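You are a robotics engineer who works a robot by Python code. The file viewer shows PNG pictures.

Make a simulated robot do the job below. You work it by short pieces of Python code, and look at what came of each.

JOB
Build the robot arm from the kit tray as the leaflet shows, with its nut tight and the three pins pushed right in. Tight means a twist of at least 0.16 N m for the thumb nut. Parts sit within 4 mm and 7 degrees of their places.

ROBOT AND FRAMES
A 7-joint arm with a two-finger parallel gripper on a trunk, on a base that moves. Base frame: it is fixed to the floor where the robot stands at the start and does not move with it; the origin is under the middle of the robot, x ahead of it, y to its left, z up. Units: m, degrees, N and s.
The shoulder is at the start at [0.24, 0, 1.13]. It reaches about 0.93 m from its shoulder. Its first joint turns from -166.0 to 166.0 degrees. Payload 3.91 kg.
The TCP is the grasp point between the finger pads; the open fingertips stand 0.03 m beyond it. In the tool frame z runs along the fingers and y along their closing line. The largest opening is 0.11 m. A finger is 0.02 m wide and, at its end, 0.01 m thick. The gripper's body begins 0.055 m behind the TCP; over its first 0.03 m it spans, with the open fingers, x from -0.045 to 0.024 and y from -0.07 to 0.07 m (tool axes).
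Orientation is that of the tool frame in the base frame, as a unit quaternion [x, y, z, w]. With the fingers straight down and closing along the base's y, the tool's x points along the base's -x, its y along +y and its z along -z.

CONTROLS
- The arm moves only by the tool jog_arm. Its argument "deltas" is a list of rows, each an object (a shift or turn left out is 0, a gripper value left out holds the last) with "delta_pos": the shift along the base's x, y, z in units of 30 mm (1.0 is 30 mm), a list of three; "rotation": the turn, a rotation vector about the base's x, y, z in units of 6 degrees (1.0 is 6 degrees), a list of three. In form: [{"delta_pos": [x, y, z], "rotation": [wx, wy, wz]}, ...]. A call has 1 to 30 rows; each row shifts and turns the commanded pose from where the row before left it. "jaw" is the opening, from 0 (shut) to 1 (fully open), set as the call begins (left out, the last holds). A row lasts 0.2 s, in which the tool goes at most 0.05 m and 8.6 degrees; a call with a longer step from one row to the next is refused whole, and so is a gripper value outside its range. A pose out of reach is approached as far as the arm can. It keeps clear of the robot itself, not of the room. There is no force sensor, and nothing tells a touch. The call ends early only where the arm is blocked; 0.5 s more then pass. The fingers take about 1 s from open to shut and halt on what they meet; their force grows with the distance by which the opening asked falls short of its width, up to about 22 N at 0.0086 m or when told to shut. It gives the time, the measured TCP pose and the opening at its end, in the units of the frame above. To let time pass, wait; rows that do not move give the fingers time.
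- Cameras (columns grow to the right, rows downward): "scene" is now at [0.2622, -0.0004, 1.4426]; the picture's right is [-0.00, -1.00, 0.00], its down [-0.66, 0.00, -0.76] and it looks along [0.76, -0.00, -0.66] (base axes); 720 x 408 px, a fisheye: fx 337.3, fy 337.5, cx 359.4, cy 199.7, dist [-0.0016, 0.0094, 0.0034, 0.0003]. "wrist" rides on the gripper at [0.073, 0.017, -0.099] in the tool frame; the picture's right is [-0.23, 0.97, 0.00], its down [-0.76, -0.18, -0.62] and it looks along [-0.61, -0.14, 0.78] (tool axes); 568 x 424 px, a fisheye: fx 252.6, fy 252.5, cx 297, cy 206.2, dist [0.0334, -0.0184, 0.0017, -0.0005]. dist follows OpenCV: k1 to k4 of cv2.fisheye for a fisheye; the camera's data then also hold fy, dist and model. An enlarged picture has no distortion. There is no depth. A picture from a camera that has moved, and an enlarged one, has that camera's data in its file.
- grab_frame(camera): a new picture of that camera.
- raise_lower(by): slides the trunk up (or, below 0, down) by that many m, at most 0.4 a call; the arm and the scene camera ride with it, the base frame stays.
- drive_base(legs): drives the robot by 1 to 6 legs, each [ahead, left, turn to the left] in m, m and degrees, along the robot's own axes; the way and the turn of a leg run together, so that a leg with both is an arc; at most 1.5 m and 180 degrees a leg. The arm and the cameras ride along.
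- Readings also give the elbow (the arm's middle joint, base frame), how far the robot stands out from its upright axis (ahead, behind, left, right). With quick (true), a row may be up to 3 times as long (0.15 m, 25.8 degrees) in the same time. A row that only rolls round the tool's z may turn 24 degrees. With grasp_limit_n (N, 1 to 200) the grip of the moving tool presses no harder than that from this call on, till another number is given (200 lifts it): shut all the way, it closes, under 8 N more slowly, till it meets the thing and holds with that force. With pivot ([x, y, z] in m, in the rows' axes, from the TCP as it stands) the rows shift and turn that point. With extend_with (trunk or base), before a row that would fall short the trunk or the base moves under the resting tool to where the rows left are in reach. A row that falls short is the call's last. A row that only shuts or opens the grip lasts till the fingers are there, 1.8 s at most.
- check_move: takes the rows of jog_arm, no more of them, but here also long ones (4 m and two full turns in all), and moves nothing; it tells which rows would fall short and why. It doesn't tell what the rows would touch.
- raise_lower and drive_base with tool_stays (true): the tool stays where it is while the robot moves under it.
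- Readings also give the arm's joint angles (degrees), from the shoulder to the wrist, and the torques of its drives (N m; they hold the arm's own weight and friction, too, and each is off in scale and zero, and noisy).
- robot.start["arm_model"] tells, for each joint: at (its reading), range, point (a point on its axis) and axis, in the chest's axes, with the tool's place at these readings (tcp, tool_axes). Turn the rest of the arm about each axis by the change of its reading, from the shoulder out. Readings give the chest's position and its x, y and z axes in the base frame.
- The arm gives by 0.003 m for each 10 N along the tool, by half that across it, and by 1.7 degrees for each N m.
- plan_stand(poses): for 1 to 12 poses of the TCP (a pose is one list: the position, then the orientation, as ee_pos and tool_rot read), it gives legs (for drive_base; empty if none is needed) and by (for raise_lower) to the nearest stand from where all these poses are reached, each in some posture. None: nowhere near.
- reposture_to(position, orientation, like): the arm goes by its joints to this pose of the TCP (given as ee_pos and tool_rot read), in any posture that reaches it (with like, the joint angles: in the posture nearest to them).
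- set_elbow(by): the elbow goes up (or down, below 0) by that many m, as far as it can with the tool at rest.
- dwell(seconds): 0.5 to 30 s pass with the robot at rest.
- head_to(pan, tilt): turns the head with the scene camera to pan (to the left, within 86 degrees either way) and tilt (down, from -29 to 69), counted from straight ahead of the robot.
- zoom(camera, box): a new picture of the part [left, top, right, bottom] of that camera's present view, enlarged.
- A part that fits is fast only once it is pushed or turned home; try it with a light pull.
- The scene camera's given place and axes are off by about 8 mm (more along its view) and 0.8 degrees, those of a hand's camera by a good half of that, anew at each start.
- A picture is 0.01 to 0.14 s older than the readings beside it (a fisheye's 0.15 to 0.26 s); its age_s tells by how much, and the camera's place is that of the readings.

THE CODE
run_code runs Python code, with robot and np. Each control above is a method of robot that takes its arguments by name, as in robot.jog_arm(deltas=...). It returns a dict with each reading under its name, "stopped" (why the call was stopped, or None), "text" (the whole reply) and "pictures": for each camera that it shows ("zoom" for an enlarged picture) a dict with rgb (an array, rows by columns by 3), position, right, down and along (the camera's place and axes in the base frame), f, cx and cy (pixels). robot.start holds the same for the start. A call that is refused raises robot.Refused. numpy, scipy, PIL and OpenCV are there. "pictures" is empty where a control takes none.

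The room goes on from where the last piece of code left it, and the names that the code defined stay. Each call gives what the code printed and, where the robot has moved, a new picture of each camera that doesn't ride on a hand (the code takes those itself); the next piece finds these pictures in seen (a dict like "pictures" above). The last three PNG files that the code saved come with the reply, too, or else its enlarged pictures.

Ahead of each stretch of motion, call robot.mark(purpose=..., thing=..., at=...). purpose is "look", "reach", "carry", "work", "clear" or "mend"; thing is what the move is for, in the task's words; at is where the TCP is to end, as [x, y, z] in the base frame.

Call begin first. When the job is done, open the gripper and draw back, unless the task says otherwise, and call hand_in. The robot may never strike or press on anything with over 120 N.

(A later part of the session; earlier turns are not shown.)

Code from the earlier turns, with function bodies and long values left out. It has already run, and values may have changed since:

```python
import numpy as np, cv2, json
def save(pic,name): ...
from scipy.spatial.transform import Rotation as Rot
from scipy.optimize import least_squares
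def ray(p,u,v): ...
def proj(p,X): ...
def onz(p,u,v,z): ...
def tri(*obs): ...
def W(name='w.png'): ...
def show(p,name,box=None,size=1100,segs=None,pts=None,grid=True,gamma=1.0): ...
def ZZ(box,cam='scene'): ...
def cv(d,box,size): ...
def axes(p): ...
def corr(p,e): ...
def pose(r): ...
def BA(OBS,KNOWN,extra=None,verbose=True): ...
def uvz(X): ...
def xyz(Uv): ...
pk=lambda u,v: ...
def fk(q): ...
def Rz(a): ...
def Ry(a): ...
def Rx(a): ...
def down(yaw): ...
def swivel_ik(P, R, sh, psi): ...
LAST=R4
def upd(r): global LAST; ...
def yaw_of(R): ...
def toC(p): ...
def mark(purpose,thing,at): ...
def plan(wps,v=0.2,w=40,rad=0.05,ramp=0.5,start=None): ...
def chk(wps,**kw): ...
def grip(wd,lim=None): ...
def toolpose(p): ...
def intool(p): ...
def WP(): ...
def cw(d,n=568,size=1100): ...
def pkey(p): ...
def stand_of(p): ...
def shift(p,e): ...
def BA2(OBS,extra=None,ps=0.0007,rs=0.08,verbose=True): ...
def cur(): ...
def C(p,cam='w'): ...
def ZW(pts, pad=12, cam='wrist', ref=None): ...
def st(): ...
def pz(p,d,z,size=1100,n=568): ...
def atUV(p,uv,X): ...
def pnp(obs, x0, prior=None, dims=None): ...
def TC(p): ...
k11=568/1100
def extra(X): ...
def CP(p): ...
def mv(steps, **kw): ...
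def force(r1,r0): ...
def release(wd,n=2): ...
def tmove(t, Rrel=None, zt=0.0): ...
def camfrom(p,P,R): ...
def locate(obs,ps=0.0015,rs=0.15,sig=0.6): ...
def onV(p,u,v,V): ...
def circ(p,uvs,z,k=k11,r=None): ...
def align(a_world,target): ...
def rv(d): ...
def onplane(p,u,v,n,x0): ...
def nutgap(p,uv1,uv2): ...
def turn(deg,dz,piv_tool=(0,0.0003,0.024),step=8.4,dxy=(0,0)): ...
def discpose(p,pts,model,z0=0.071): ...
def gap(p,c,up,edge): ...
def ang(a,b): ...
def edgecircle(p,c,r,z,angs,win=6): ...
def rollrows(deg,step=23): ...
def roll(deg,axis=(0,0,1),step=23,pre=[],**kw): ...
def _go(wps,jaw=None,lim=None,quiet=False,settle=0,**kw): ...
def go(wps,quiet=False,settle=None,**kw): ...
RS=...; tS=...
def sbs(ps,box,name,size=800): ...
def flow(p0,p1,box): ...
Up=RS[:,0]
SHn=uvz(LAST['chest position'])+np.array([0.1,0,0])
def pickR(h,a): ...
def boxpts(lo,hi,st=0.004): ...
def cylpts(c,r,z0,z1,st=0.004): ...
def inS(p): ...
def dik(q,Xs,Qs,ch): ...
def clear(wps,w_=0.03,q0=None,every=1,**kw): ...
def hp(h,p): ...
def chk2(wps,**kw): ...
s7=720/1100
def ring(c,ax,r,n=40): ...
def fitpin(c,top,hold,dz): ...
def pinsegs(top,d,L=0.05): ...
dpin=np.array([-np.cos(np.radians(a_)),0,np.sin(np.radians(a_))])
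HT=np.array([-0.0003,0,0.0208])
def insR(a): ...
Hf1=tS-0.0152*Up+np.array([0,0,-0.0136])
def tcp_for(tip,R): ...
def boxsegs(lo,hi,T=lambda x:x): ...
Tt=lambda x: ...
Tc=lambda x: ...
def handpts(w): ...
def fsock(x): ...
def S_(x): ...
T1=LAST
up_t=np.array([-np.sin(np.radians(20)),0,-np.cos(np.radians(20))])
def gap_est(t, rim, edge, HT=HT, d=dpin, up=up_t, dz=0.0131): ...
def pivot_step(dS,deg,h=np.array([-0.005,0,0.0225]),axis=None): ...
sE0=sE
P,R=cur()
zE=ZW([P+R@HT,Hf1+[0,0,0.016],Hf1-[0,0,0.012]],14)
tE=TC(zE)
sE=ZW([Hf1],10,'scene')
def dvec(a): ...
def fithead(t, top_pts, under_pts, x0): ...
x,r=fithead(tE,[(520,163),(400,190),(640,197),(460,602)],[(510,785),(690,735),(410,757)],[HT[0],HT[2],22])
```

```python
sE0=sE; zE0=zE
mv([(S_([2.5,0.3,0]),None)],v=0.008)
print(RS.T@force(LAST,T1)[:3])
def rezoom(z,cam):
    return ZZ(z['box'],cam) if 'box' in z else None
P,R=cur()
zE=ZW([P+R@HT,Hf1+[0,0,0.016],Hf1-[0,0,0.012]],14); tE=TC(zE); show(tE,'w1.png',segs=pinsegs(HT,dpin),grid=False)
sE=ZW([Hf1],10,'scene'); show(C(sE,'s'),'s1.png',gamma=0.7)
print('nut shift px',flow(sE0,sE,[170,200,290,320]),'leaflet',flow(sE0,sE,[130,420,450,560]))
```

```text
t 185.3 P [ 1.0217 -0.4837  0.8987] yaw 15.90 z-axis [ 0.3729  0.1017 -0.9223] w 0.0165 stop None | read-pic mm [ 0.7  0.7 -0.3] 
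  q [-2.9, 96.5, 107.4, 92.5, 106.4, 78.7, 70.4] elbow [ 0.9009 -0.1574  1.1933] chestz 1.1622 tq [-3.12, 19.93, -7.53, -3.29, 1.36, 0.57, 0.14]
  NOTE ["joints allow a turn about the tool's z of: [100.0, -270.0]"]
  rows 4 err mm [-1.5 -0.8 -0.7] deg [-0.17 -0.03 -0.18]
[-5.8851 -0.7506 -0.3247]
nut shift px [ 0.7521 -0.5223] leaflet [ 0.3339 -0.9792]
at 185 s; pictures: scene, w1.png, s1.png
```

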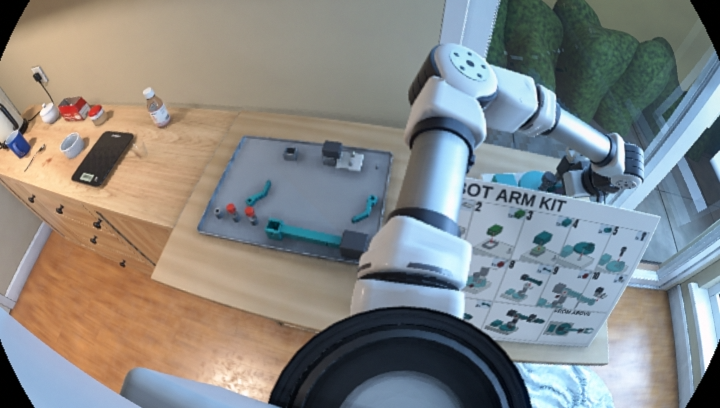

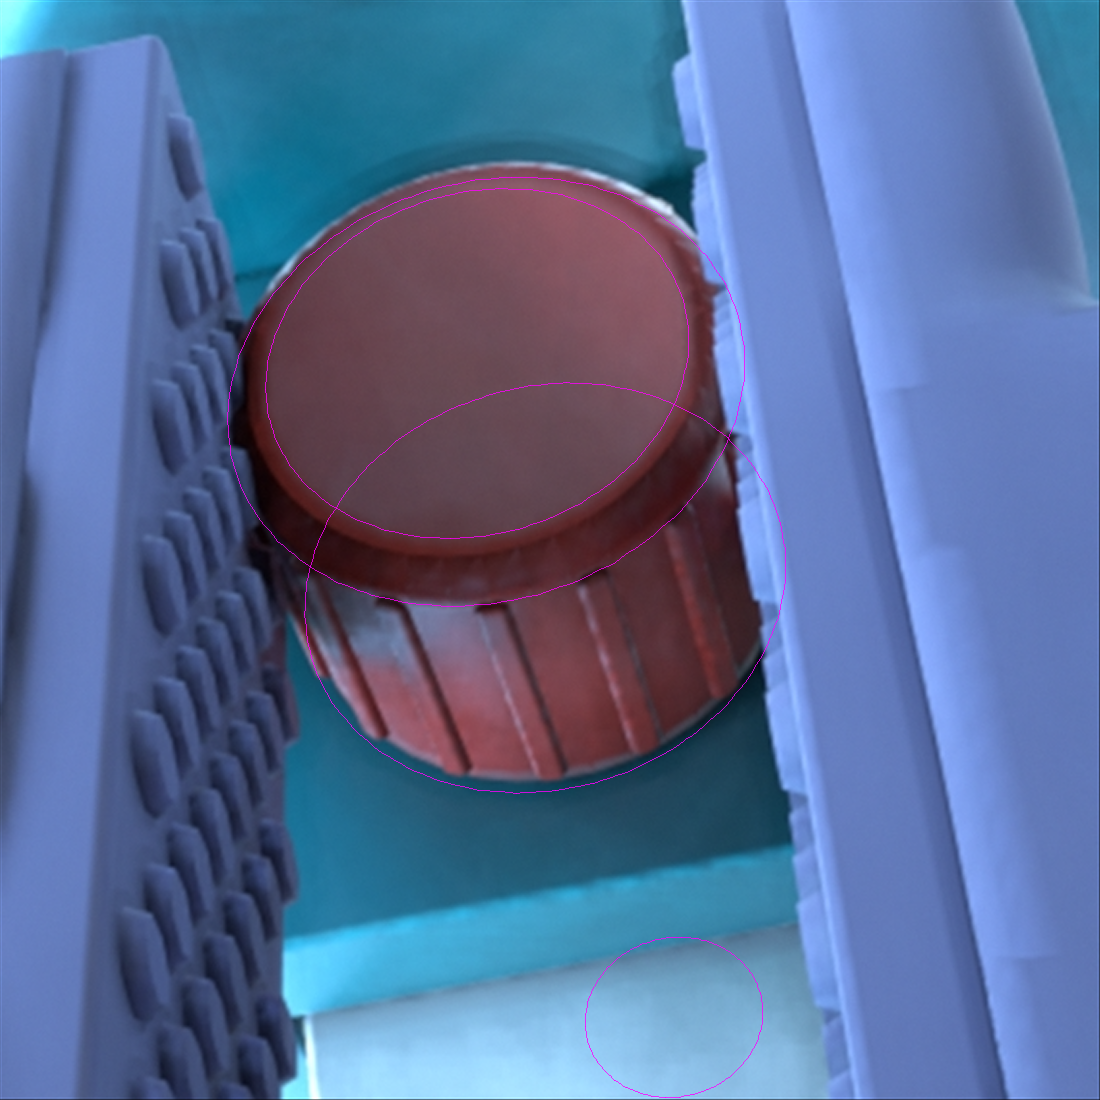

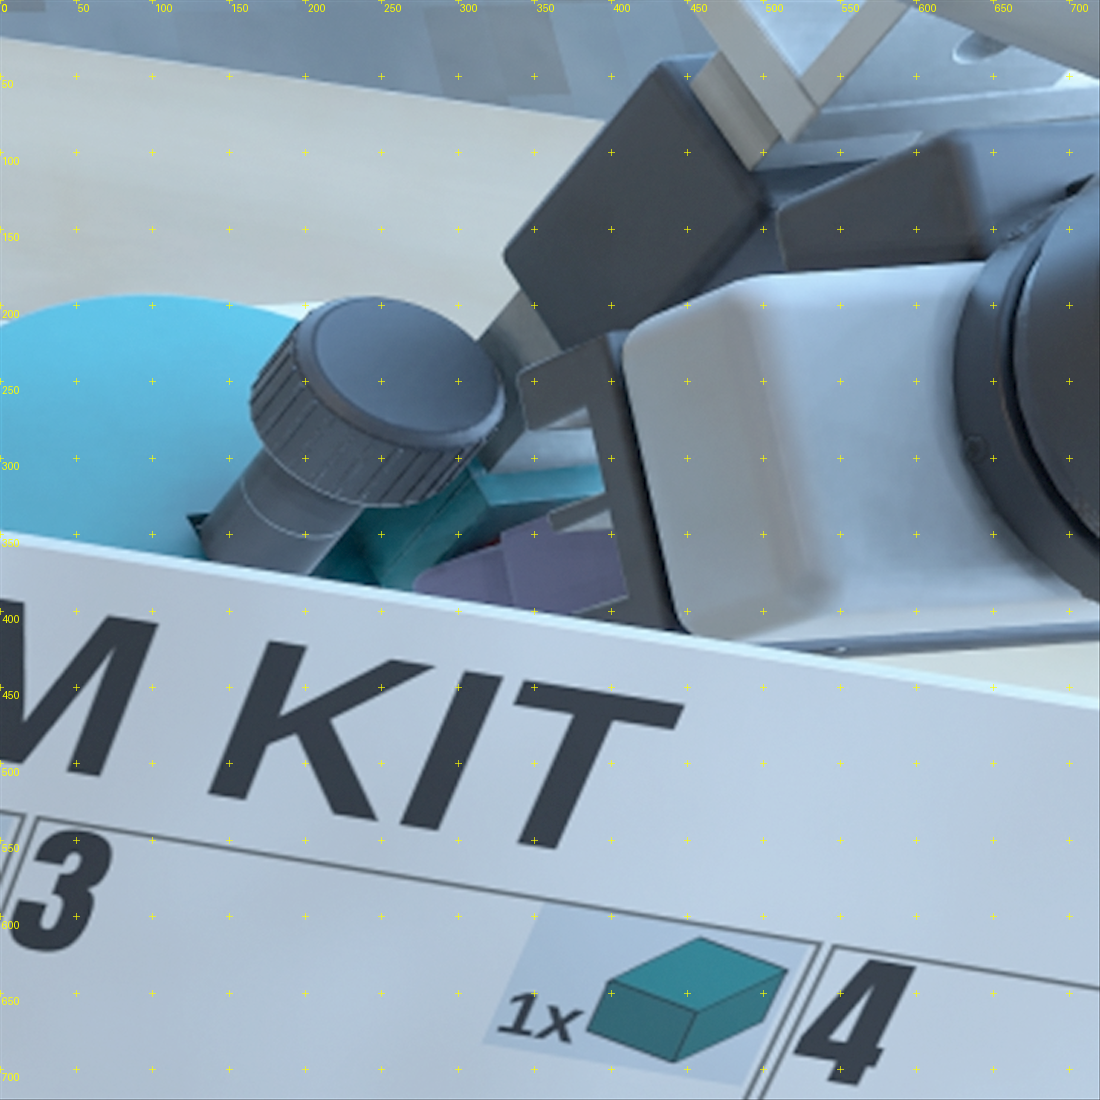

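```python
def edge_v(t,u0,v0,v1,hw_=10):
    # strongest edge along a column of the zoom (1100 px units)
    g=t['rgb'].astype(float).sum(2); a,b=int(v0*k11),int(v1*k11); u=int(u0*k11); pr=g[a:b,u-1:u+2].mean(1); d=np.abs(np.gradient(pr)); i=np.argmax(d); w_=d[max(0,i-2):i+3]; return (a+(np.arange(max(0,i-2),max(0,i-2)+len(w_))*w_).sum()/w_.sum())/k11
def gap_now(t):
    v=edge_v(t,600,820,925); x,r=fithead(t,[(520,edge_v(t,520,140,180))],[(500,edge_v(t,500,750,800))],[-0.0008,0.0217,22]); d,u=dvec(22); return v,x,gap_est(t,None,(600,v),np.array([-0.0008,0,0.0217]),d,u)
print(gap_now(TC(zE0)),gap_now(tE))
sE0=sE
mv([(S_([2.0,0,0]),None)],v=0.008)
print(RS.T@force(LAST,T1)[:3])
P,R=cur()
zE=ZW([P+R@HT,Hf1+[0,0,0.016],Hf1-[0,0,0.012]],14); tE=TC(zE); show(tE,'w1.png',segs=pinsegs(HT,dpin),grid=False)
sE=ZW([Hf1],10,'scene'); show(C(sE,'s'),'s1.png',gamma=0.7)
print(gap_now(tE))
print('nut shift px',flow(sE0,sE,[170,200,290,320]),'leaflet',flow(sE0,sE,[130,420,450,560]))
```

```text
(np.float64(900.4988262910798), array([-0.0004,  0.0217, 19.9207]), array([[1.7, 0.3]])) (np.float64(879.1095113626544), array([-0.0004,  0.0217, 20.0878]), array([[0.5, 0.6]]))
t 186.6 P [ 1.0222 -0.4827  0.8997] yaw 15.95 z-axis [ 0.3688  0.0999 -0.9241] w 0.0165 stop None | read-pic mm [0.4 0.5 0.1] 
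  q [-2.9, 96.5, 107.3, 92.3, 106.2, 78.7, 70.7] elbow [ 0.9009 -0.1574  1.1933] chestz 1.1622 tq [-4.32, 20.61, -6.9, -4.3, 2.08, 0.69, 0.12]
  NOTE ["joints allow a turn about the tool's z of: [100.0, -270.0]"]
  rows 3 err mm [-1.5  0.4  1. ] deg [-0.13  0.25  0.05]
[-8.5974 -0.682   0.508 ]
(np.float64(910.3660803432966), array([ 0.0014,  0.0205, 18.188 ]), array([[ 0.5, -0. ]]))
nut shift px [-0.9824 -1.0038] leaflet [-1.2389 -0.4997]
at 187 s; pictures: scene, w1.png, s1.png
```

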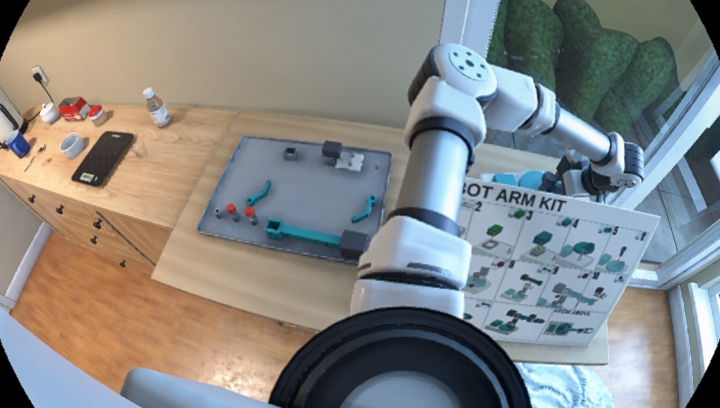

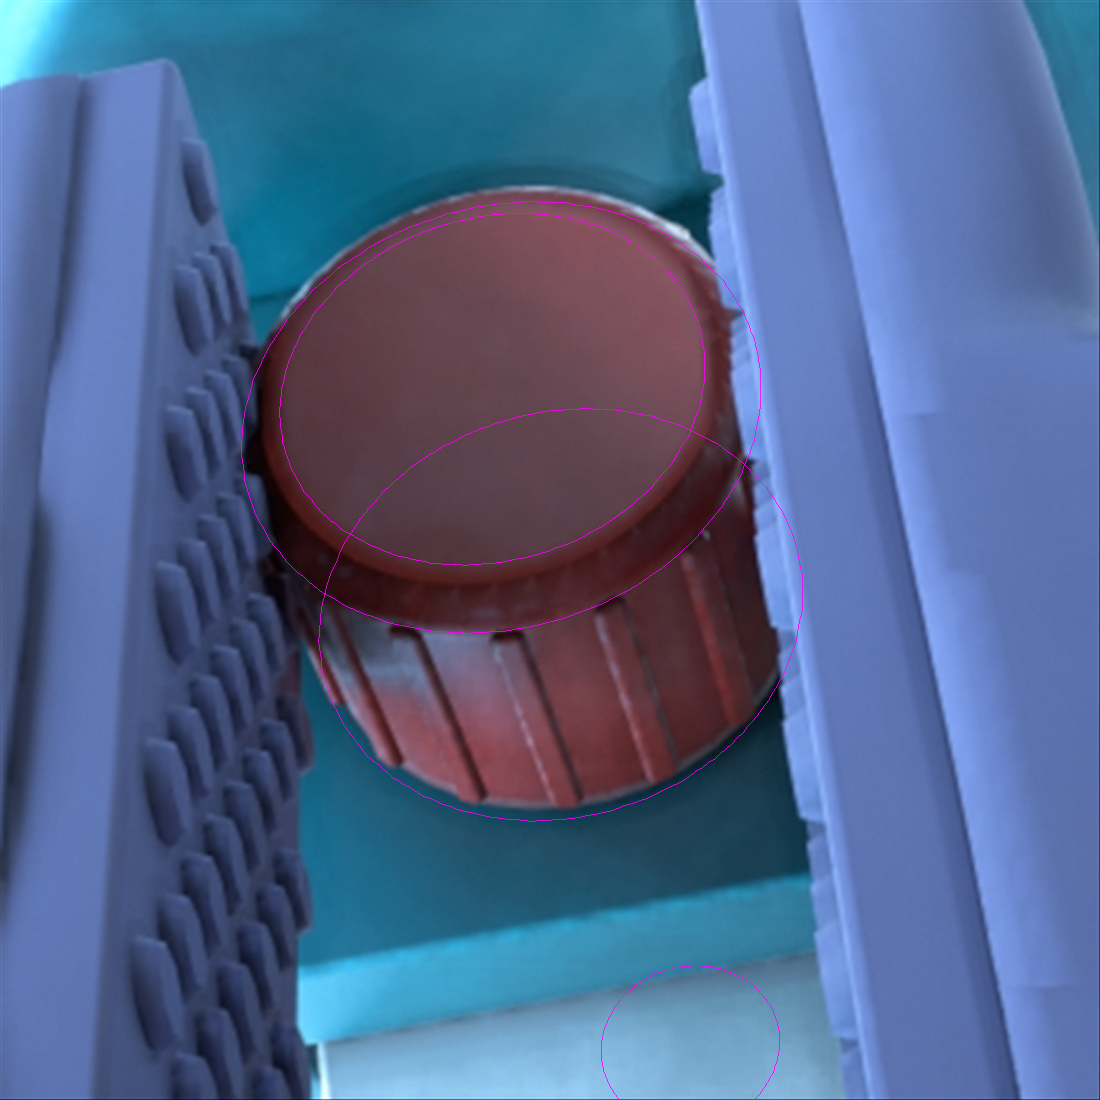

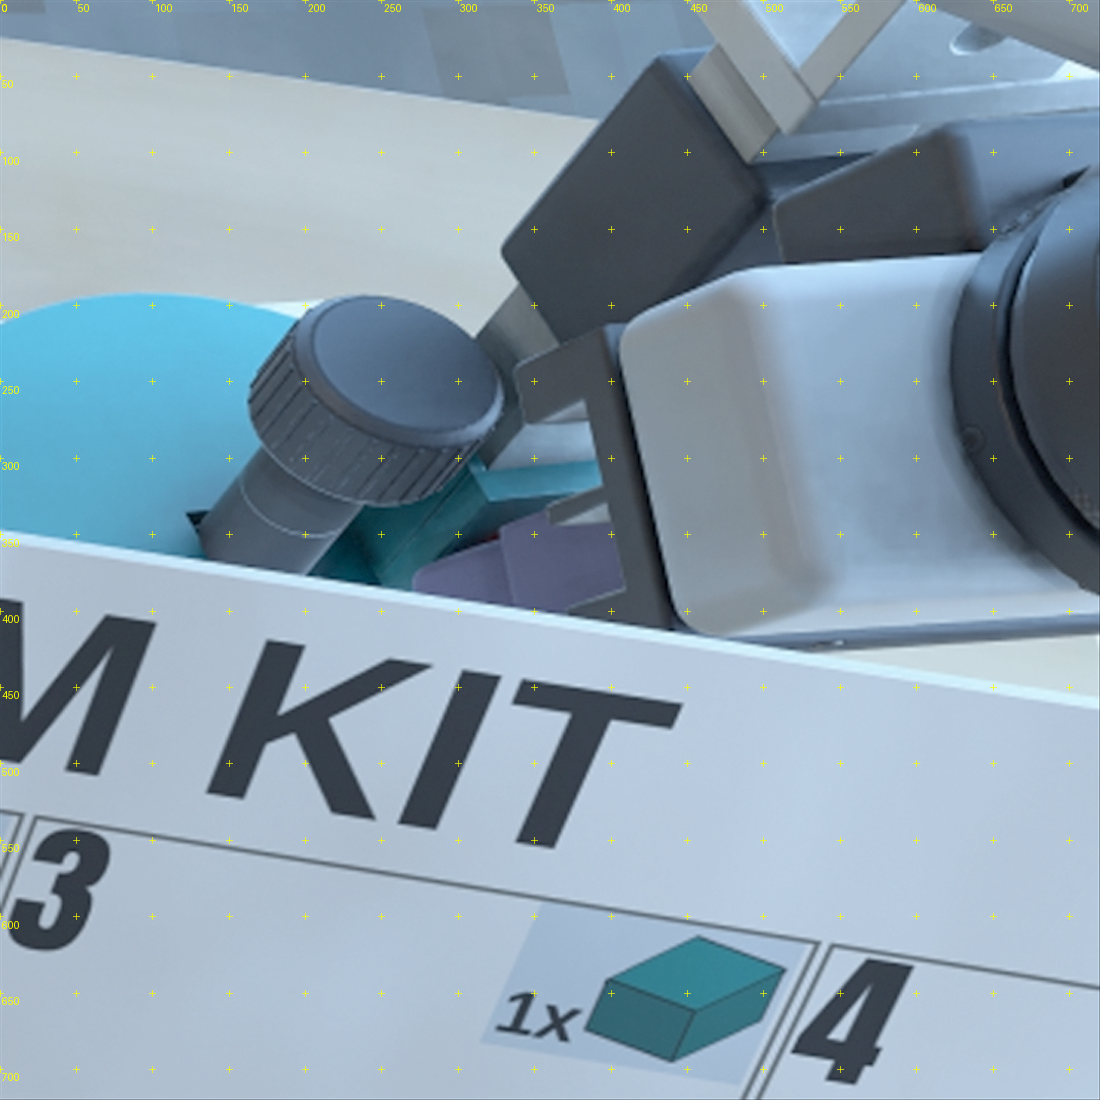

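```python
HELD=None
P0,R0=cur(); P0=P0-Up*0.0
Pb=np.array([0.838,0.044,0.915]); Rb=down(91)
wps=[(P0+S_([-14,0,14]),insR(20)),([0.985,-0.492,0.965],insR(4)),([0.985,-0.49,1.085],insR(0)),([0.965,-0.12,1.09],down(55)),([0.85,0.04,0.99],down(85)),(Pb,Rb)]
kw=dict(v=[0.06,0.12,0.2,0.25,0.25,0.15],rad=[0.01,0.03,0.05,0.1,0.05])
qp=clear(wps,0.03,**kw)
print(chk2(wps,**kw))
Pp=tS+S_([0,-33,145]);
for psi in (20,30,40,50,60): print(psi,swivel_ik(Pp,RS@down(271.5),SHn,psi))
```

```text
0 [ 1.022 -0.483  0.9  ] [ -3.  97. 107.  92. 106.  79.  71.] E [ 0.9  -0.16  1.19] er0.000 [('fing-column', 0), ('box-column', 0), ('fing-base', 6)]
1 [ 1.021 -0.483  0.901] [ -3.  97. 107.  93. 106.  79.  71.] E [ 0.9  -0.16  1.19] er0.000 [('fing-column', 0), ('box-column', 2), ('fing-base', 8)]
2 [ 1.016 -0.484  0.906] [ -3.  97. 106.  93. 105.  79.  71.] E [ 0.9  -0.16  1.2 ] er0.000 [('box-column', 5), ('fing-column', 5), ('fing-base', 11)]
3 [ 1.009 -0.486  0.914] [ -3.  97. 105.  93. 103.  80.  71.] E [ 0.9  -0.16  1.2 ] er0.000 [('box-column', 8), ('fing-column', 13), ('fing-base', 15)]
4 [ 0.999 -0.489  0.935] [ -4.  97. 101.  93.  96.  82.  75.] E [ 0.9  -0.15  1.2 ] er0.000 [('box-column', 11), ('fing-base', 26), ('fing-column', 30)]
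5 [ 0.991 -0.491  0.956] [-5. 97. 98. 91. 90. 84. 79.] E [ 0.9  -0.15  1.2 ] er0.000 [('box-column', 13), ('cam-leaflet', 29), ('body-column', 34)]
6 [ 0.985 -0.492  0.987] [-6. 99. 94. 90. 85. 86. 81.] E [ 0.9  -0.14  1.21] er0.000 [('cam-leaflet', 24), ('box-column', 35), ('fing-column', 45)]
7 [ 0.985 -0.491  1.026] [ -6. 101.  91.  88.  81.  89.  82.] E [ 0.89 -0.14  1.23] er0.000 [('fing-column', 46), ('cam-leaflet', 52), ('box-column', 71)]
8 [ 0.985 -0.485  1.063] [ -7. 103.  88.  87.  77.  92.  84.] E [ 0.89 -0.14  1.25] er0.000 [('fing-column', 50), ('cam-leaflet', 84), ('body-leaflet', 95)]
9 [ 0.983 -0.447  1.085] [-13. 105.  86.  91.  75.  94.  80.] E [ 0.88 -0.1   1.26] er0.000 [('fing-column', 55)]
10 [ 0.98  -0.399  1.086] [-21. 105.  84.  98.  74.  93.  76.] E [ 0.87 -0.06  1.26] er0.000 [('fing-column', 69), ('body-leaflet', 96), ('fing-leaflet', 98)]
11 [ 0.977 -0.351  1.087] [-28. 106.  83. 103.  73.  93.  74.] E [ 0.86 -0.01  1.26] er0.000 [('body-leaflet', 92), ('fing-leaflet', 94)]
12 [ 0.975 -0.303  1.088] [-36. 106.  82. 107.  73.  93.  72.] E [0.84 0.03 1.26] er0.000 [('body-leaflet', 88), ('fing-leaflet', 89)]
13 [ 0.972 -0.255  1.088] [-43. 105.  81. 111.  72.  93.  70.] E [0.81 0.07 1.26] er0.000 [('fing-leaflet', 85), ('body-leaflet', 85)]
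14 [ 0.969 -0.207  1.089] [-51. 105.  80. 113.  72.  93.  70.] E [0.78 0.1  1.26] er0.000 [('fing-leaflet', 81), ('body-leaflet', 82)]
15 [ 0.962 -0.16   1.085] [-58. 104.  79. 115.  72.  93.  70.] E [0.75 0.13 1.26] er0.000 [('fing-leaflet', 72), ('body-leaflet', 73)]
16 [ 0.949 -0.114  1.075] [-66. 103.  79. 118.  73.  93.  68.] E [0.71 0.16 1.25] er0.000 [('fing-leaflet', 66), ('body-leaflet', 67), ('cam-leaflet', 89)]
17 [ 0.93  -0.073  1.059] [-73. 102.  80. 122.  75.  92.  66.] E [0.67 0.18 1.24] er0.000 [('cam-leaflet', 71), ('body-leaflet', 73), ('fing-leaflet', 79)]
18 [ 0.905 -0.037  1.038] [-80. 100.  82. 126.  77.  91.  63.] E [0.63 0.2  1.23] er0.000 [('cam-leaflet', 56), ('body-leaflet', 88), ('link-leaflet', 95)]
19 [ 0.88  -0.002  1.016] [-88.  99.  84. 129.  80.  89.  62.] E [0.59 0.21 1.22] er0.000 [('cam-leaflet', 60)]
20 [0.857 0.029 0.989] [-94.  97.  88. 131.  83.  87.  59.] E [0.55 0.21 1.21] er0.000 [('cam-leaflet', 73), ('fing-beam', 99)]
21 [0.846 0.041 0.963] [-97.  95.  91. 131.  87.  86.  58.] E [0.53 0.22 1.19] er0.000 [('cam-leaflet', 80), ('fing-beam', 81)]
22 [0.842 0.043 0.937] [-97.  93.  95. 132.  91.  84.  56.] E [0.53 0.22 1.18] er0.000 [('fing-beam', 55), ('fing-rim', 78), ('cam-leaflet', 80)]
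23 [0.839 0.044 0.92 ] [-98.  92.  98. 132.  93.  83.  55.] E [0.52 0.22 1.17] er0.000 [('fing-beam', 38), ('fing-rim', 61), ('cam-leaflet', 80)]
24 [0.838 0.044 0.915] [-98.  92.  98. 132.  94.  82.  55.] E [0.52 0.22 1.17] er0.000 [('fing-beam', 33), ('fing-rim', 56), ('cam-leaflet', 81)]
(24, 'every row is in reach')
20 (array([   2.,  107.,  103.,   66.,   69.,   85., -173.]), array([ 0.8832, -0.1917,  1.2579]))
30 (array([   4.,  112.,  112.,   66.,   61.,   81., -170.]), array([ 0.8736, -0.1998,  1.2838]))
40 (array([   7.,  117.,  122.,   66.,   52.,   76., -167.]), array([ 0.8618, -0.2117,  1.3072]))
50 (array([  11.,  121.,  132.,   66.,   42.,   72., -163.]), array([ 0.8482, -0.227 ,  1.3274]))
60 (array([  15.,  125.,  143.,   66.,   32.,   69., -159.]), array([ 0.8331, -0.2453,  1.3438]))
at 187 s; pictures: scene
```

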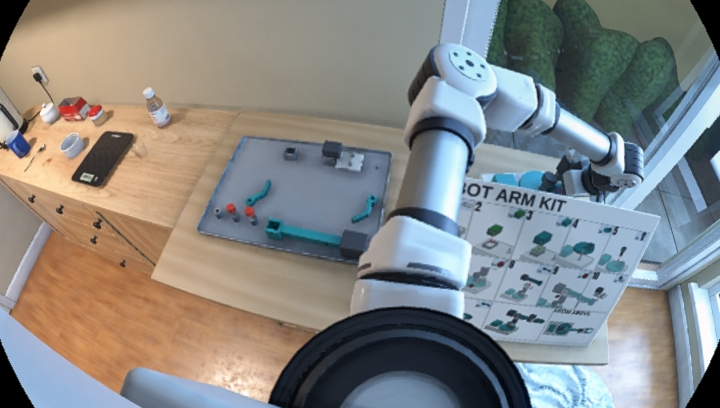

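```python
mark('clear','first pin',[0.985,-0.49,1.085])
d_=xyz(S_([-3.0,0,0]))/0.03
upd(robot.jog_arm(deltas=[{'delta_pos':[float(x) for x in d_]},{}]))
release(0.028,3); print(LAST['width'])
mark('reach','beam',[0.838,0.044,0.862])
P0,R0=cur()
wps=[(P0+S_([-13,0,14]),insR(20)),([0.985,-0.492,0.965],insR(4)),([0.985,-0.49,1.085],insR(0)),([0.965,-0.12,1.09],down(55)),([0.85,0.04,0.99],down(85)),(Pb,Rb)]
if LAST['width']>0.021:
    go(wps,**kw)
    wA=WP(); show(wA,'w0.png')
    sA=ZW([[0.82,0.15,0.82],[0.86,-0.08,0.87]],10,'scene'); show(sA,'s1.png',gamma=0.8)
    sB=ZW([tS+[0,0,0.135],tS+[0,0,-0.05],tS+[0,0.05,0],tS+[0,-0.07,0]],8,'scene'); show(sB,'s2.png',gamma=0.8)
```

```text
0.0274
t 193.9 P [0.8364 0.0437 0.9142] yaw 90.85 z-axis [ 0.0001  0.0098 -1.    ] w 0.0274 stop None | read-pic mm [0.6 1.7 1.3] 
  q [-98.1, 91.6, 98.8, 132.4, 95.3, 82.7, 54.3] elbow [0.5227 0.2183 1.1696] chestz 1.1675 tq [-0.27, 13.15, -7.16, -0.1, -0.07, 0.01, -0.02]
  NOTE ["joints allow a turn about the tool's z of: [110.0, -230.0]"]
  rows 24 err mm [-1.6 -0.3 -0.8] deg [ 0.56 -0.   -0.15]
at 194 s; pictures: scene, w0.png, s1.png, s2.png
```

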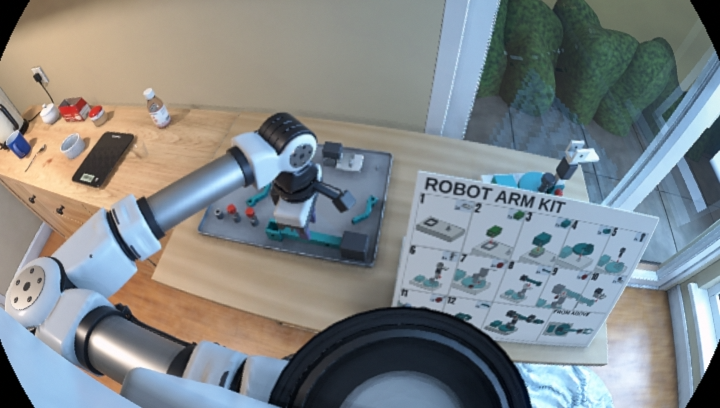

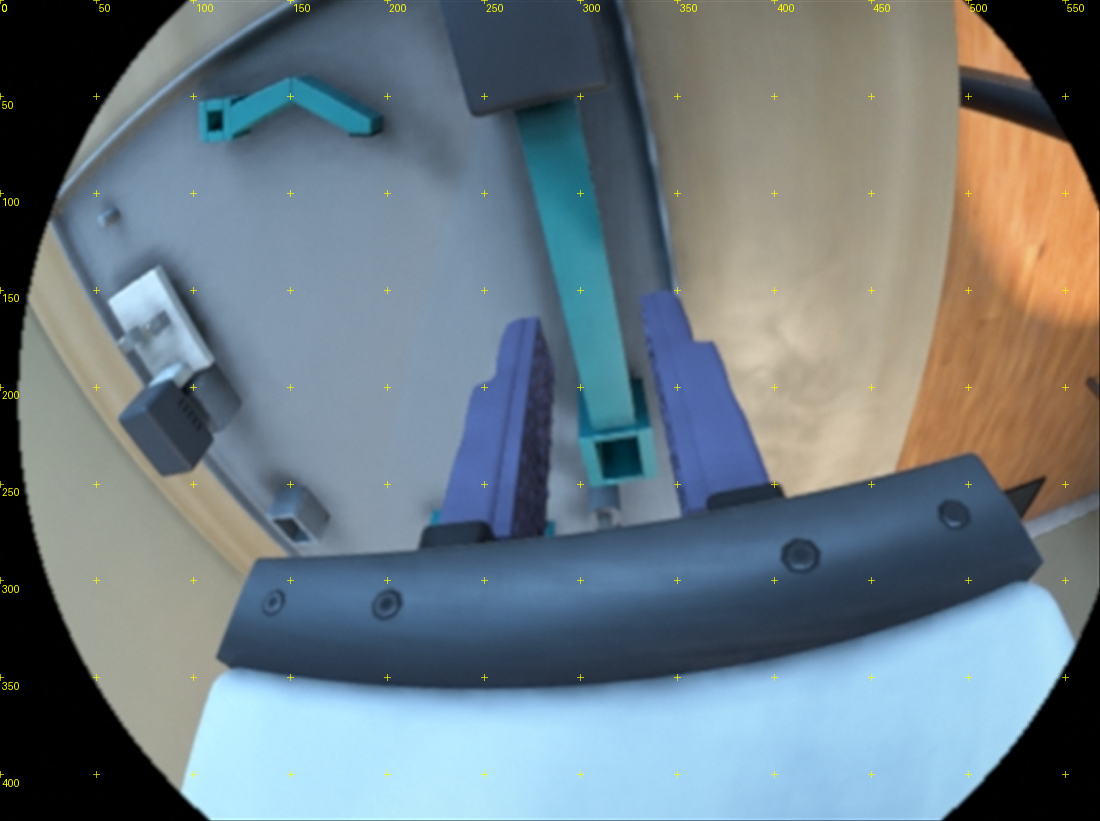

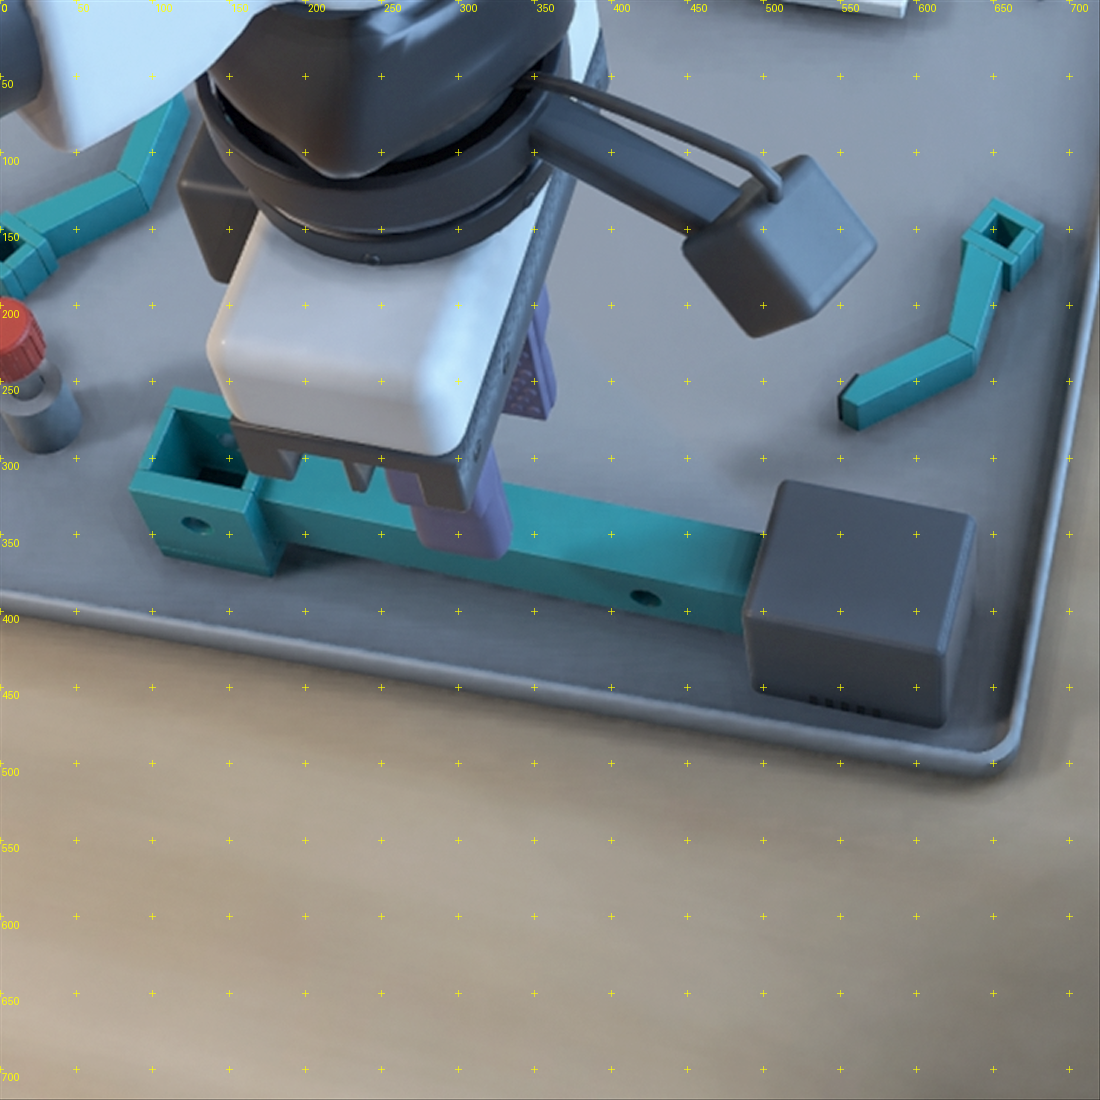

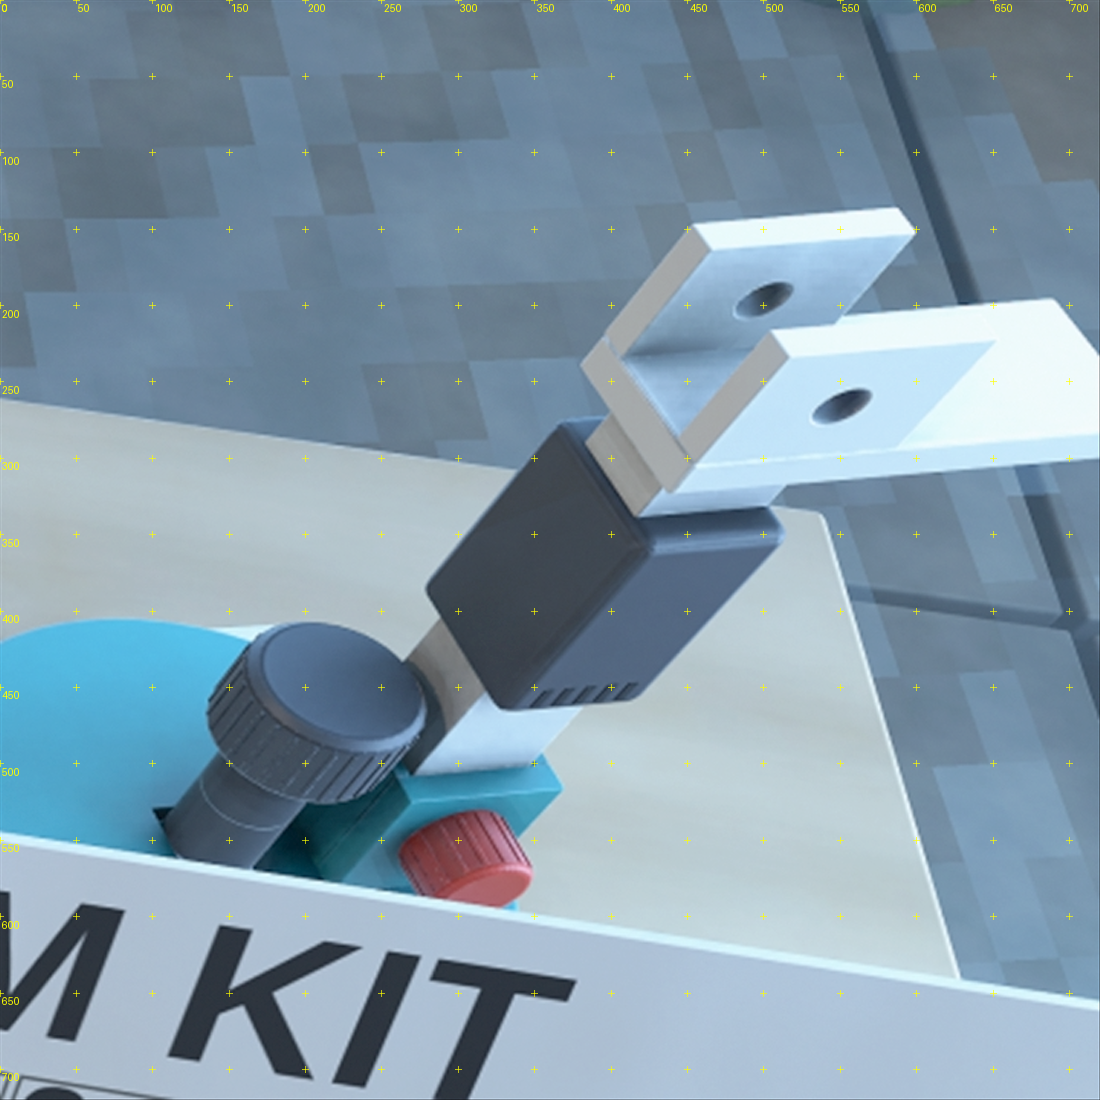

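```python
cS=C(sB,'s')
def fitrigid(cam,obs,x0,R0,k=s7,sp=(0.003,0.003,0.0005),sr=(1,1,5)):
    def f(x):
        Rr=Rot.from_rotvec(np.radians(x[3:])).as_matrix()@R0
        r=np.concatenate([proj(cam,[x[:3]+Rr@np.array(p)])[0]/k-np.array(uv) for p,uv in obs]); return np.r_[r/1.5,(x[:3]-x0)/np.array(sp),x[3:]/np.array(sr)]
    s=least_squares(f,np.r_[x0,0,0,0]); return s.x[:3],Rot.from_rotvec(np.radians(s.x[3:])).as_matrix()@R0,s.x[3:],(s.fun[:-6]*1.5).round(1)
a,b,c_=0.0153,0.0094,0.018
obs=[([a,c_,0.1205],(693,224)),([b,c_,0.1205],(711,251)),([a,-c_,0.1205],(897,207)),([b,-c_,0.1205],(915,233)),([-b,c_,0.1205],(771,331)),([-a,c_,0.1205],(790,357)),([-a,-c_,0.1205],(995,341)),
 ([b,0,0.1065],(763,301)),([-a,0,0.1065],(841,406)),([a,c_,0.0875],(581,366)),([-a,c_,0.0875],(672,493)),([a,-0.064,0.095],(1055,299))]
tF,RF,rv_,res=fitrigid(cS,obs,tS+S_([0,-3,0]),RS,sp=(0.003,0.003,0.0005),sr=(1.5,1.5,5)); print(RS.T@(tF-tS)*1e3,rv_,res)
print('socket FL,FR',[RS.T@(onz(cS,u*s7,v*s7,0.892)-tS)*1e3 for u,v in [(412,801),(561,788)]])
show(cS,'s2.png',box=[230,480,400,640],gamma=0.7)
zB=ZZ([215,0,385,170],'wrist'); show(zB,'w1.png',gamma=0.8)
zB2=ZZ([270,170,370,270],'wrist'); show(zB2,'w2.png',gamma=0.8)
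```

```text
[ 1.6956 -3.6898 -0.2902] [0.136  0.7251 2.166 ] [-1.   1.1 -0.6 -1.3 -0.3  2.1  1.2  0.6 -0.7 -0.7 -0.4 -0.8  5.2 -1.7 -0.6  1.1  0.1  1.6 -0.7 -1.7 -1.7  0.6 -0.8 -1.1]
socket FL,FR [array([-13.626 ,  11.1564,   0.0539]), array([-12.5889, -18.3363,   0.0361])]
at 194 s; pictures: s2.png, w1.png, w2.png
```

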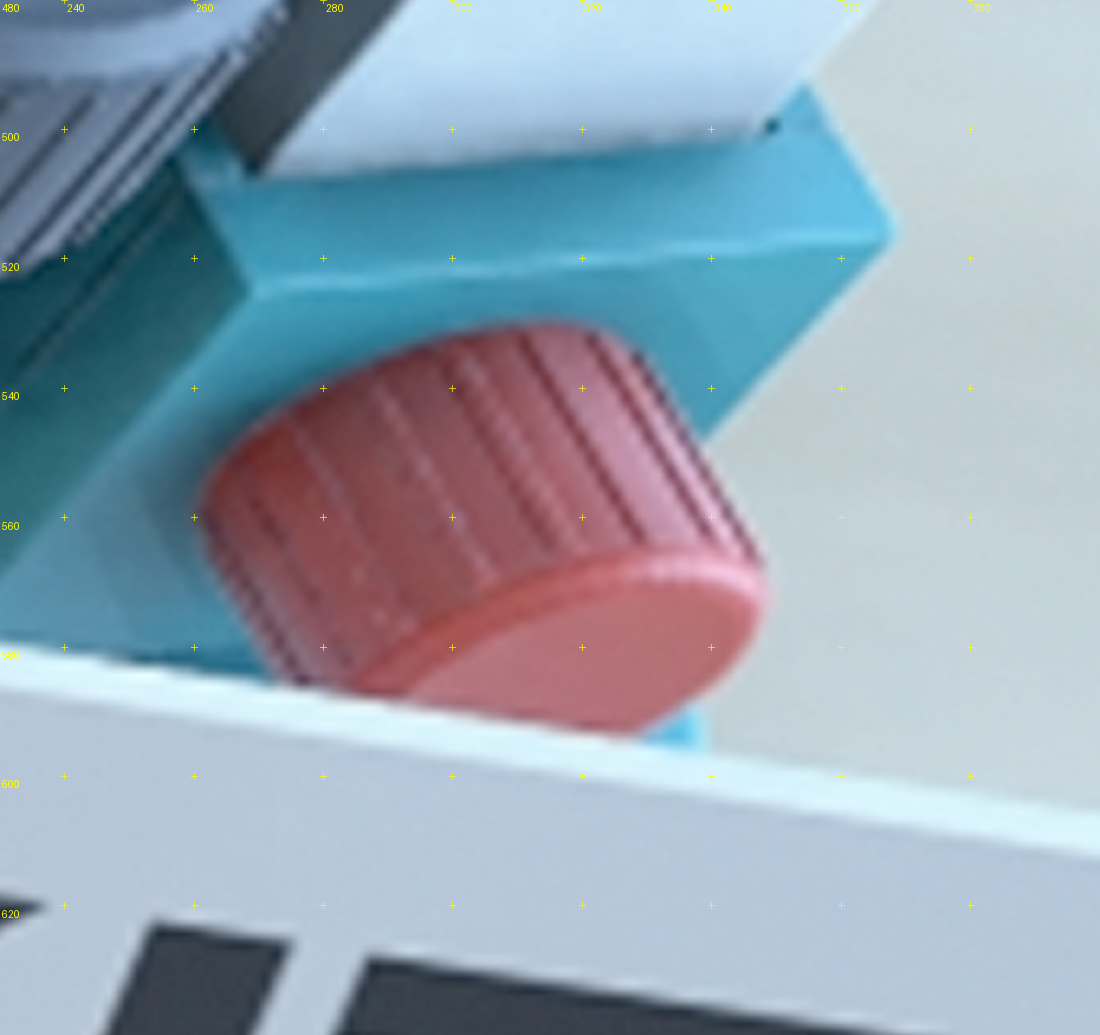

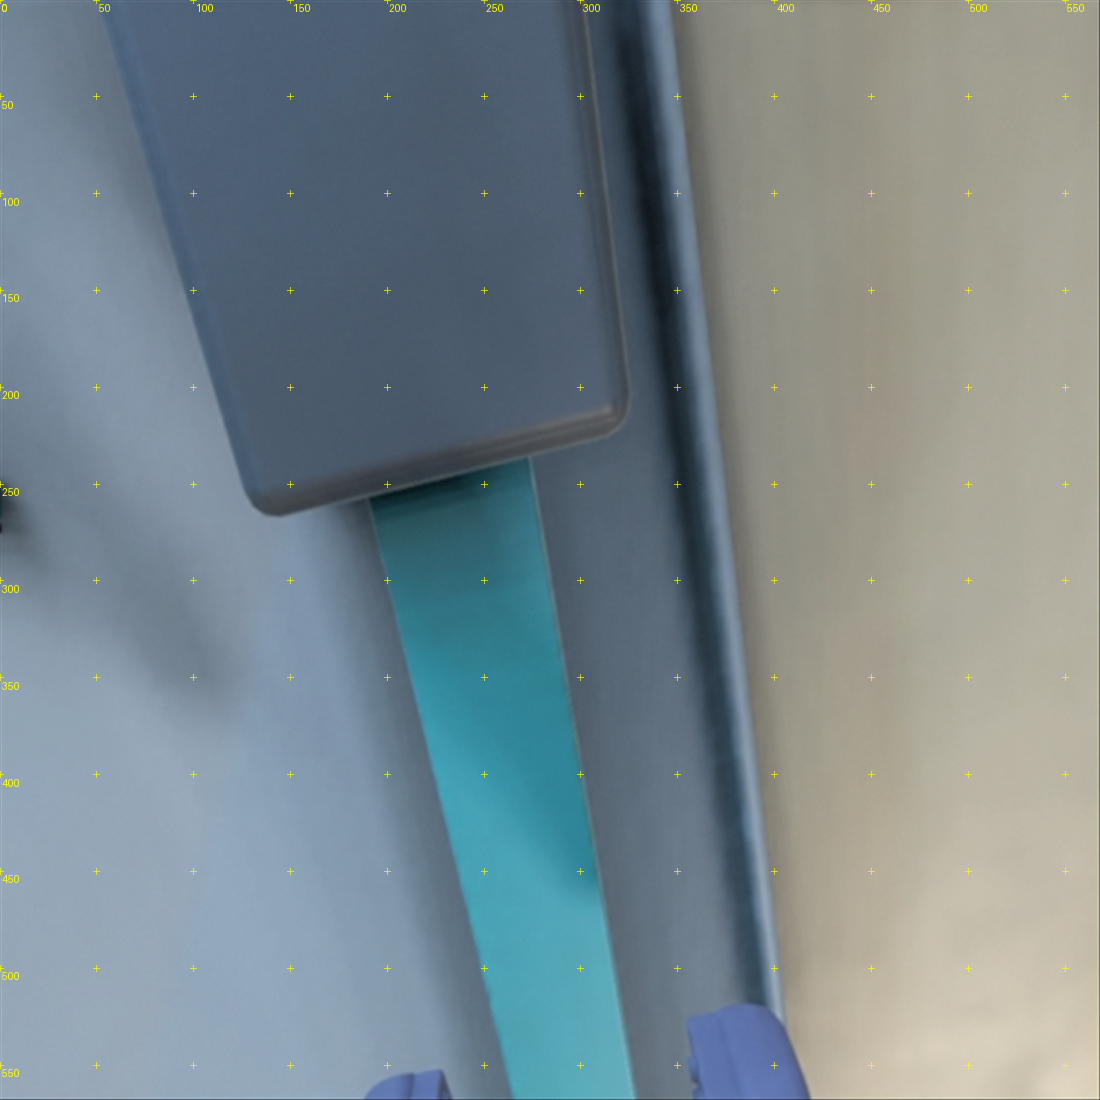

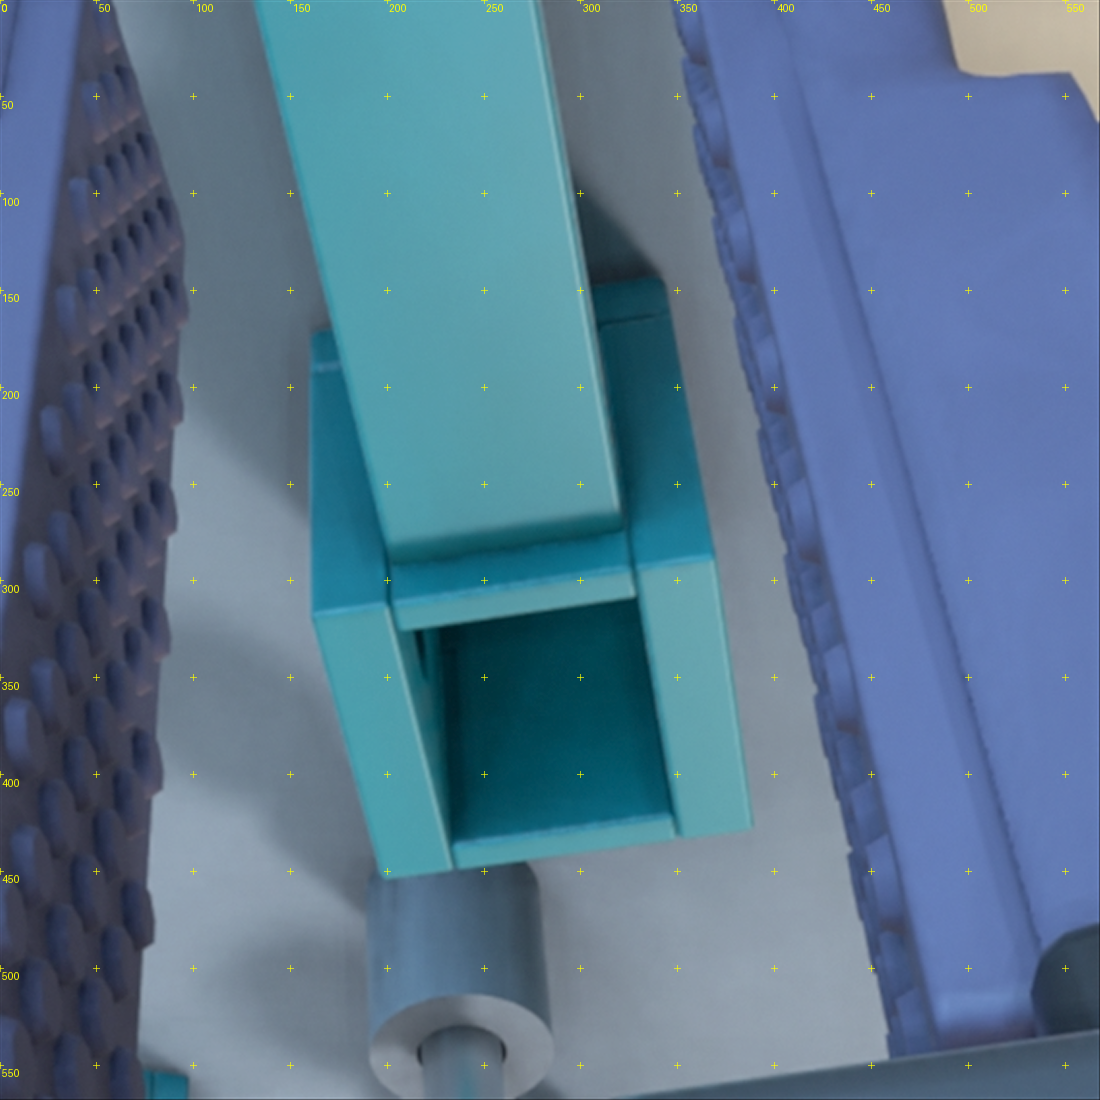

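```python
cA=C(sA,'s'); c1=C(zB,'w'); c2=C(zB2,'w')
for nm,w_,s_ in [('sock NL',(753,827),(130,485)),('sock FL',(386,879),(173,389)),('sock NR',(714,558),(249,503))]:
    print(nm,*tri((c2,w_[0]*k11,w_[1]*k11),(cA,s_[0]*s7,s_[1]*s7)))
for z in (0.855,0.857,0.859):
    q=np.array([onz(c2,u*k11,v*k11,z) for u,v in [(313,614),(714,558),(753,827),(386,879)]]); print(z,q.mean(0),[round(float(np.linalg.norm(q[i]-q[(i+1)%4]))*1e3,1) for i in range(4)])
for z in (0.850,0.853):
    far=np.array([onz(c1,369*k11,497*k11,z),onz(c1,513*k11,1099*k11,z),onz(c2,390*k11,562*k11,z)]); near=np.array([onz(c1,529*k11,457*k11,z),onz(c1,637*k11,1099*k11,z),onz(c2,622*k11,527*k11,z)])
    print(z,far,near,far[:,0]-near[:,0],sep='\n')
X_=np.array([1.,0,0])
for nm,uv,u0 in [('top edge L',(262,503),0.8305),('top edge R',(750,597),0.8315),('bot edge L',(280,540),0.8305),('bot edge R',(745,634),0.8315),('hole',(646,598),0.831),('sock hole',(196,525),0.8245),('sock NL',(130,485),0.8245),('sock NR',(249,503),0.8245),('sock bot R',(272,576),0.8245),('motor FL top',(745,612),0.820),('motor FR top',(945,653),0.820),('motor FL bot',(757,692),0.820),('motor FR bot',(941,727),0.820)]:
    print(nm,onplane(cA,uv[0]*s7,uv[1]*s7,X_,np.array([u0,0,0])))
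```

```text
sock NL [0.8249 0.1366 0.8591] [0.0, 0.0]
sock FL [0.8544 0.1369 0.8583] [0.0006, 0.0006]
sock NR [0.8247 0.1046 0.8618] [0.0002, 0.0002]
0.855 [0.8401 0.1259 0.855 ] [30.7, 30.4, 30.7, 31.1]
0.857 [0.8399 0.1238 0.857 ] [30.3, 30.0, 30.3, 30.7]
0.859 [0.8397 0.1217 0.859 ] [29.9, 29.6, 29.9, 30.3]
0.85
[[ 0.8473 -0.0185  0.85  ]
 [ 0.8486  0.0601  0.85  ]
 [ 0.8492  0.1106  0.85  ]]
[[ 0.8291 -0.0183  0.85  ]
 [ 0.83    0.0641  0.85  ]
 [ 0.8311  0.1108  0.85  ]]
[0.0182 0.0186 0.0182]
0.853
[[ 0.8469 -0.0187  0.853 ]
 [ 0.8482  0.0584  0.853 ]
 [ 0.8488  0.1079  0.853 ]]
[[ 0.829  -0.0185  0.853 ]
 [ 0.8299  0.0623  0.853 ]
 [ 0.831   0.1081  0.853 ]]
[0.0179 0.0182 0.0178]
top edge L [0.8305 0.1057 0.8514]
top edge R [ 0.8315 -0.0199  0.849 ]
bot edge L [0.8305 0.1051 0.8319]
bot edge R [ 0.8315 -0.0173  0.8274]
hole [0.831  0.0074 0.8382]
sock hole [0.8245 0.1227 0.8442]
sock NL [0.8245 0.1362 0.8599]
sock NR [0.8245 0.1044 0.8626]
sock bot R [0.8245 0.1071 0.8225]
motor FL top [ 0.82   -0.0224  0.8646]
motor FR top [ 0.82   -0.071   0.8633]
motor FL bot [ 0.82   -0.0228  0.8198]
motor FR bot [ 0.82   -0.0701  0.8205]
at 194 s; pictures: none, as the robot has not moved
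```

```python
P,R=cur(); Pg=np.array([0.8389,0.0428,0.8642])
mark('reach','beam',Pg)
d=Pg-P; rvv=[-0.4,0,89.15-yaw_of(R)]
mv([(d*[1,1,0.4],rvv),(d,rvv)],v=0.08,rad=0.01,settle=2)
Tb=LAST
grip(0.0); robot.dwell(seconds=0.5)
wA=WP(); show(wA,'w0.png')
sA=ZW([[0.82,0.15,0.82],[0.86,-0.08,0.87]],2,'scene'); show(sA,'s1.png',gamma=0.8)
zB=ZZ([215,0,385,170],'wrist'); show(zB,'w1.png',gamma=0.8)
```

```text
t 195.6 P [0.8419 0.0413 0.8663] yaw 89.15 z-axis [ 0.0019 -0.0009 -1.    ] w 0.0274 stop None | read-pic mm [-0.4  2.  -1.2] 
  q [-96.7, 88.8, 104.5, 130.4, 100.6, 79.7, 55.8] elbow [0.5312 0.2171 1.1404] chestz 1.1568 tq [-1.04, 12.97, -7.3, 0.94, 0.04, -0.04, -0.05]
  NOTE ["joints allow a turn about the tool's z of: [110.0, -240.0]"]
  rows 6 err mm [ 3.  -1.5  2.1] deg [-0.22 -0.1  -0.  ]
t 196.4 P [0.8417 0.0412 0.8663] yaw 89.09 z-axis [ 0.0019 -0.0008 -1.    ] w 0.0176 stop None | read-pic mm [-0.5  2.1 -1.1] 
  q [-96.7, 88.8, 104.5, 130.4, 100.5, 79.7, 55.8] elbow [0.5312 0.2171 1.1404] chestz 1.1568 tq [-0.33, 12.95, -7.19, 0.61, -0.01, -0.08, -0.05]
  NOTE ["joints allow a turn about the tool's z of: [110.0, -240.0]"]
at 197 s; pictures: scene, w0.png, s1.png, w1.png
```

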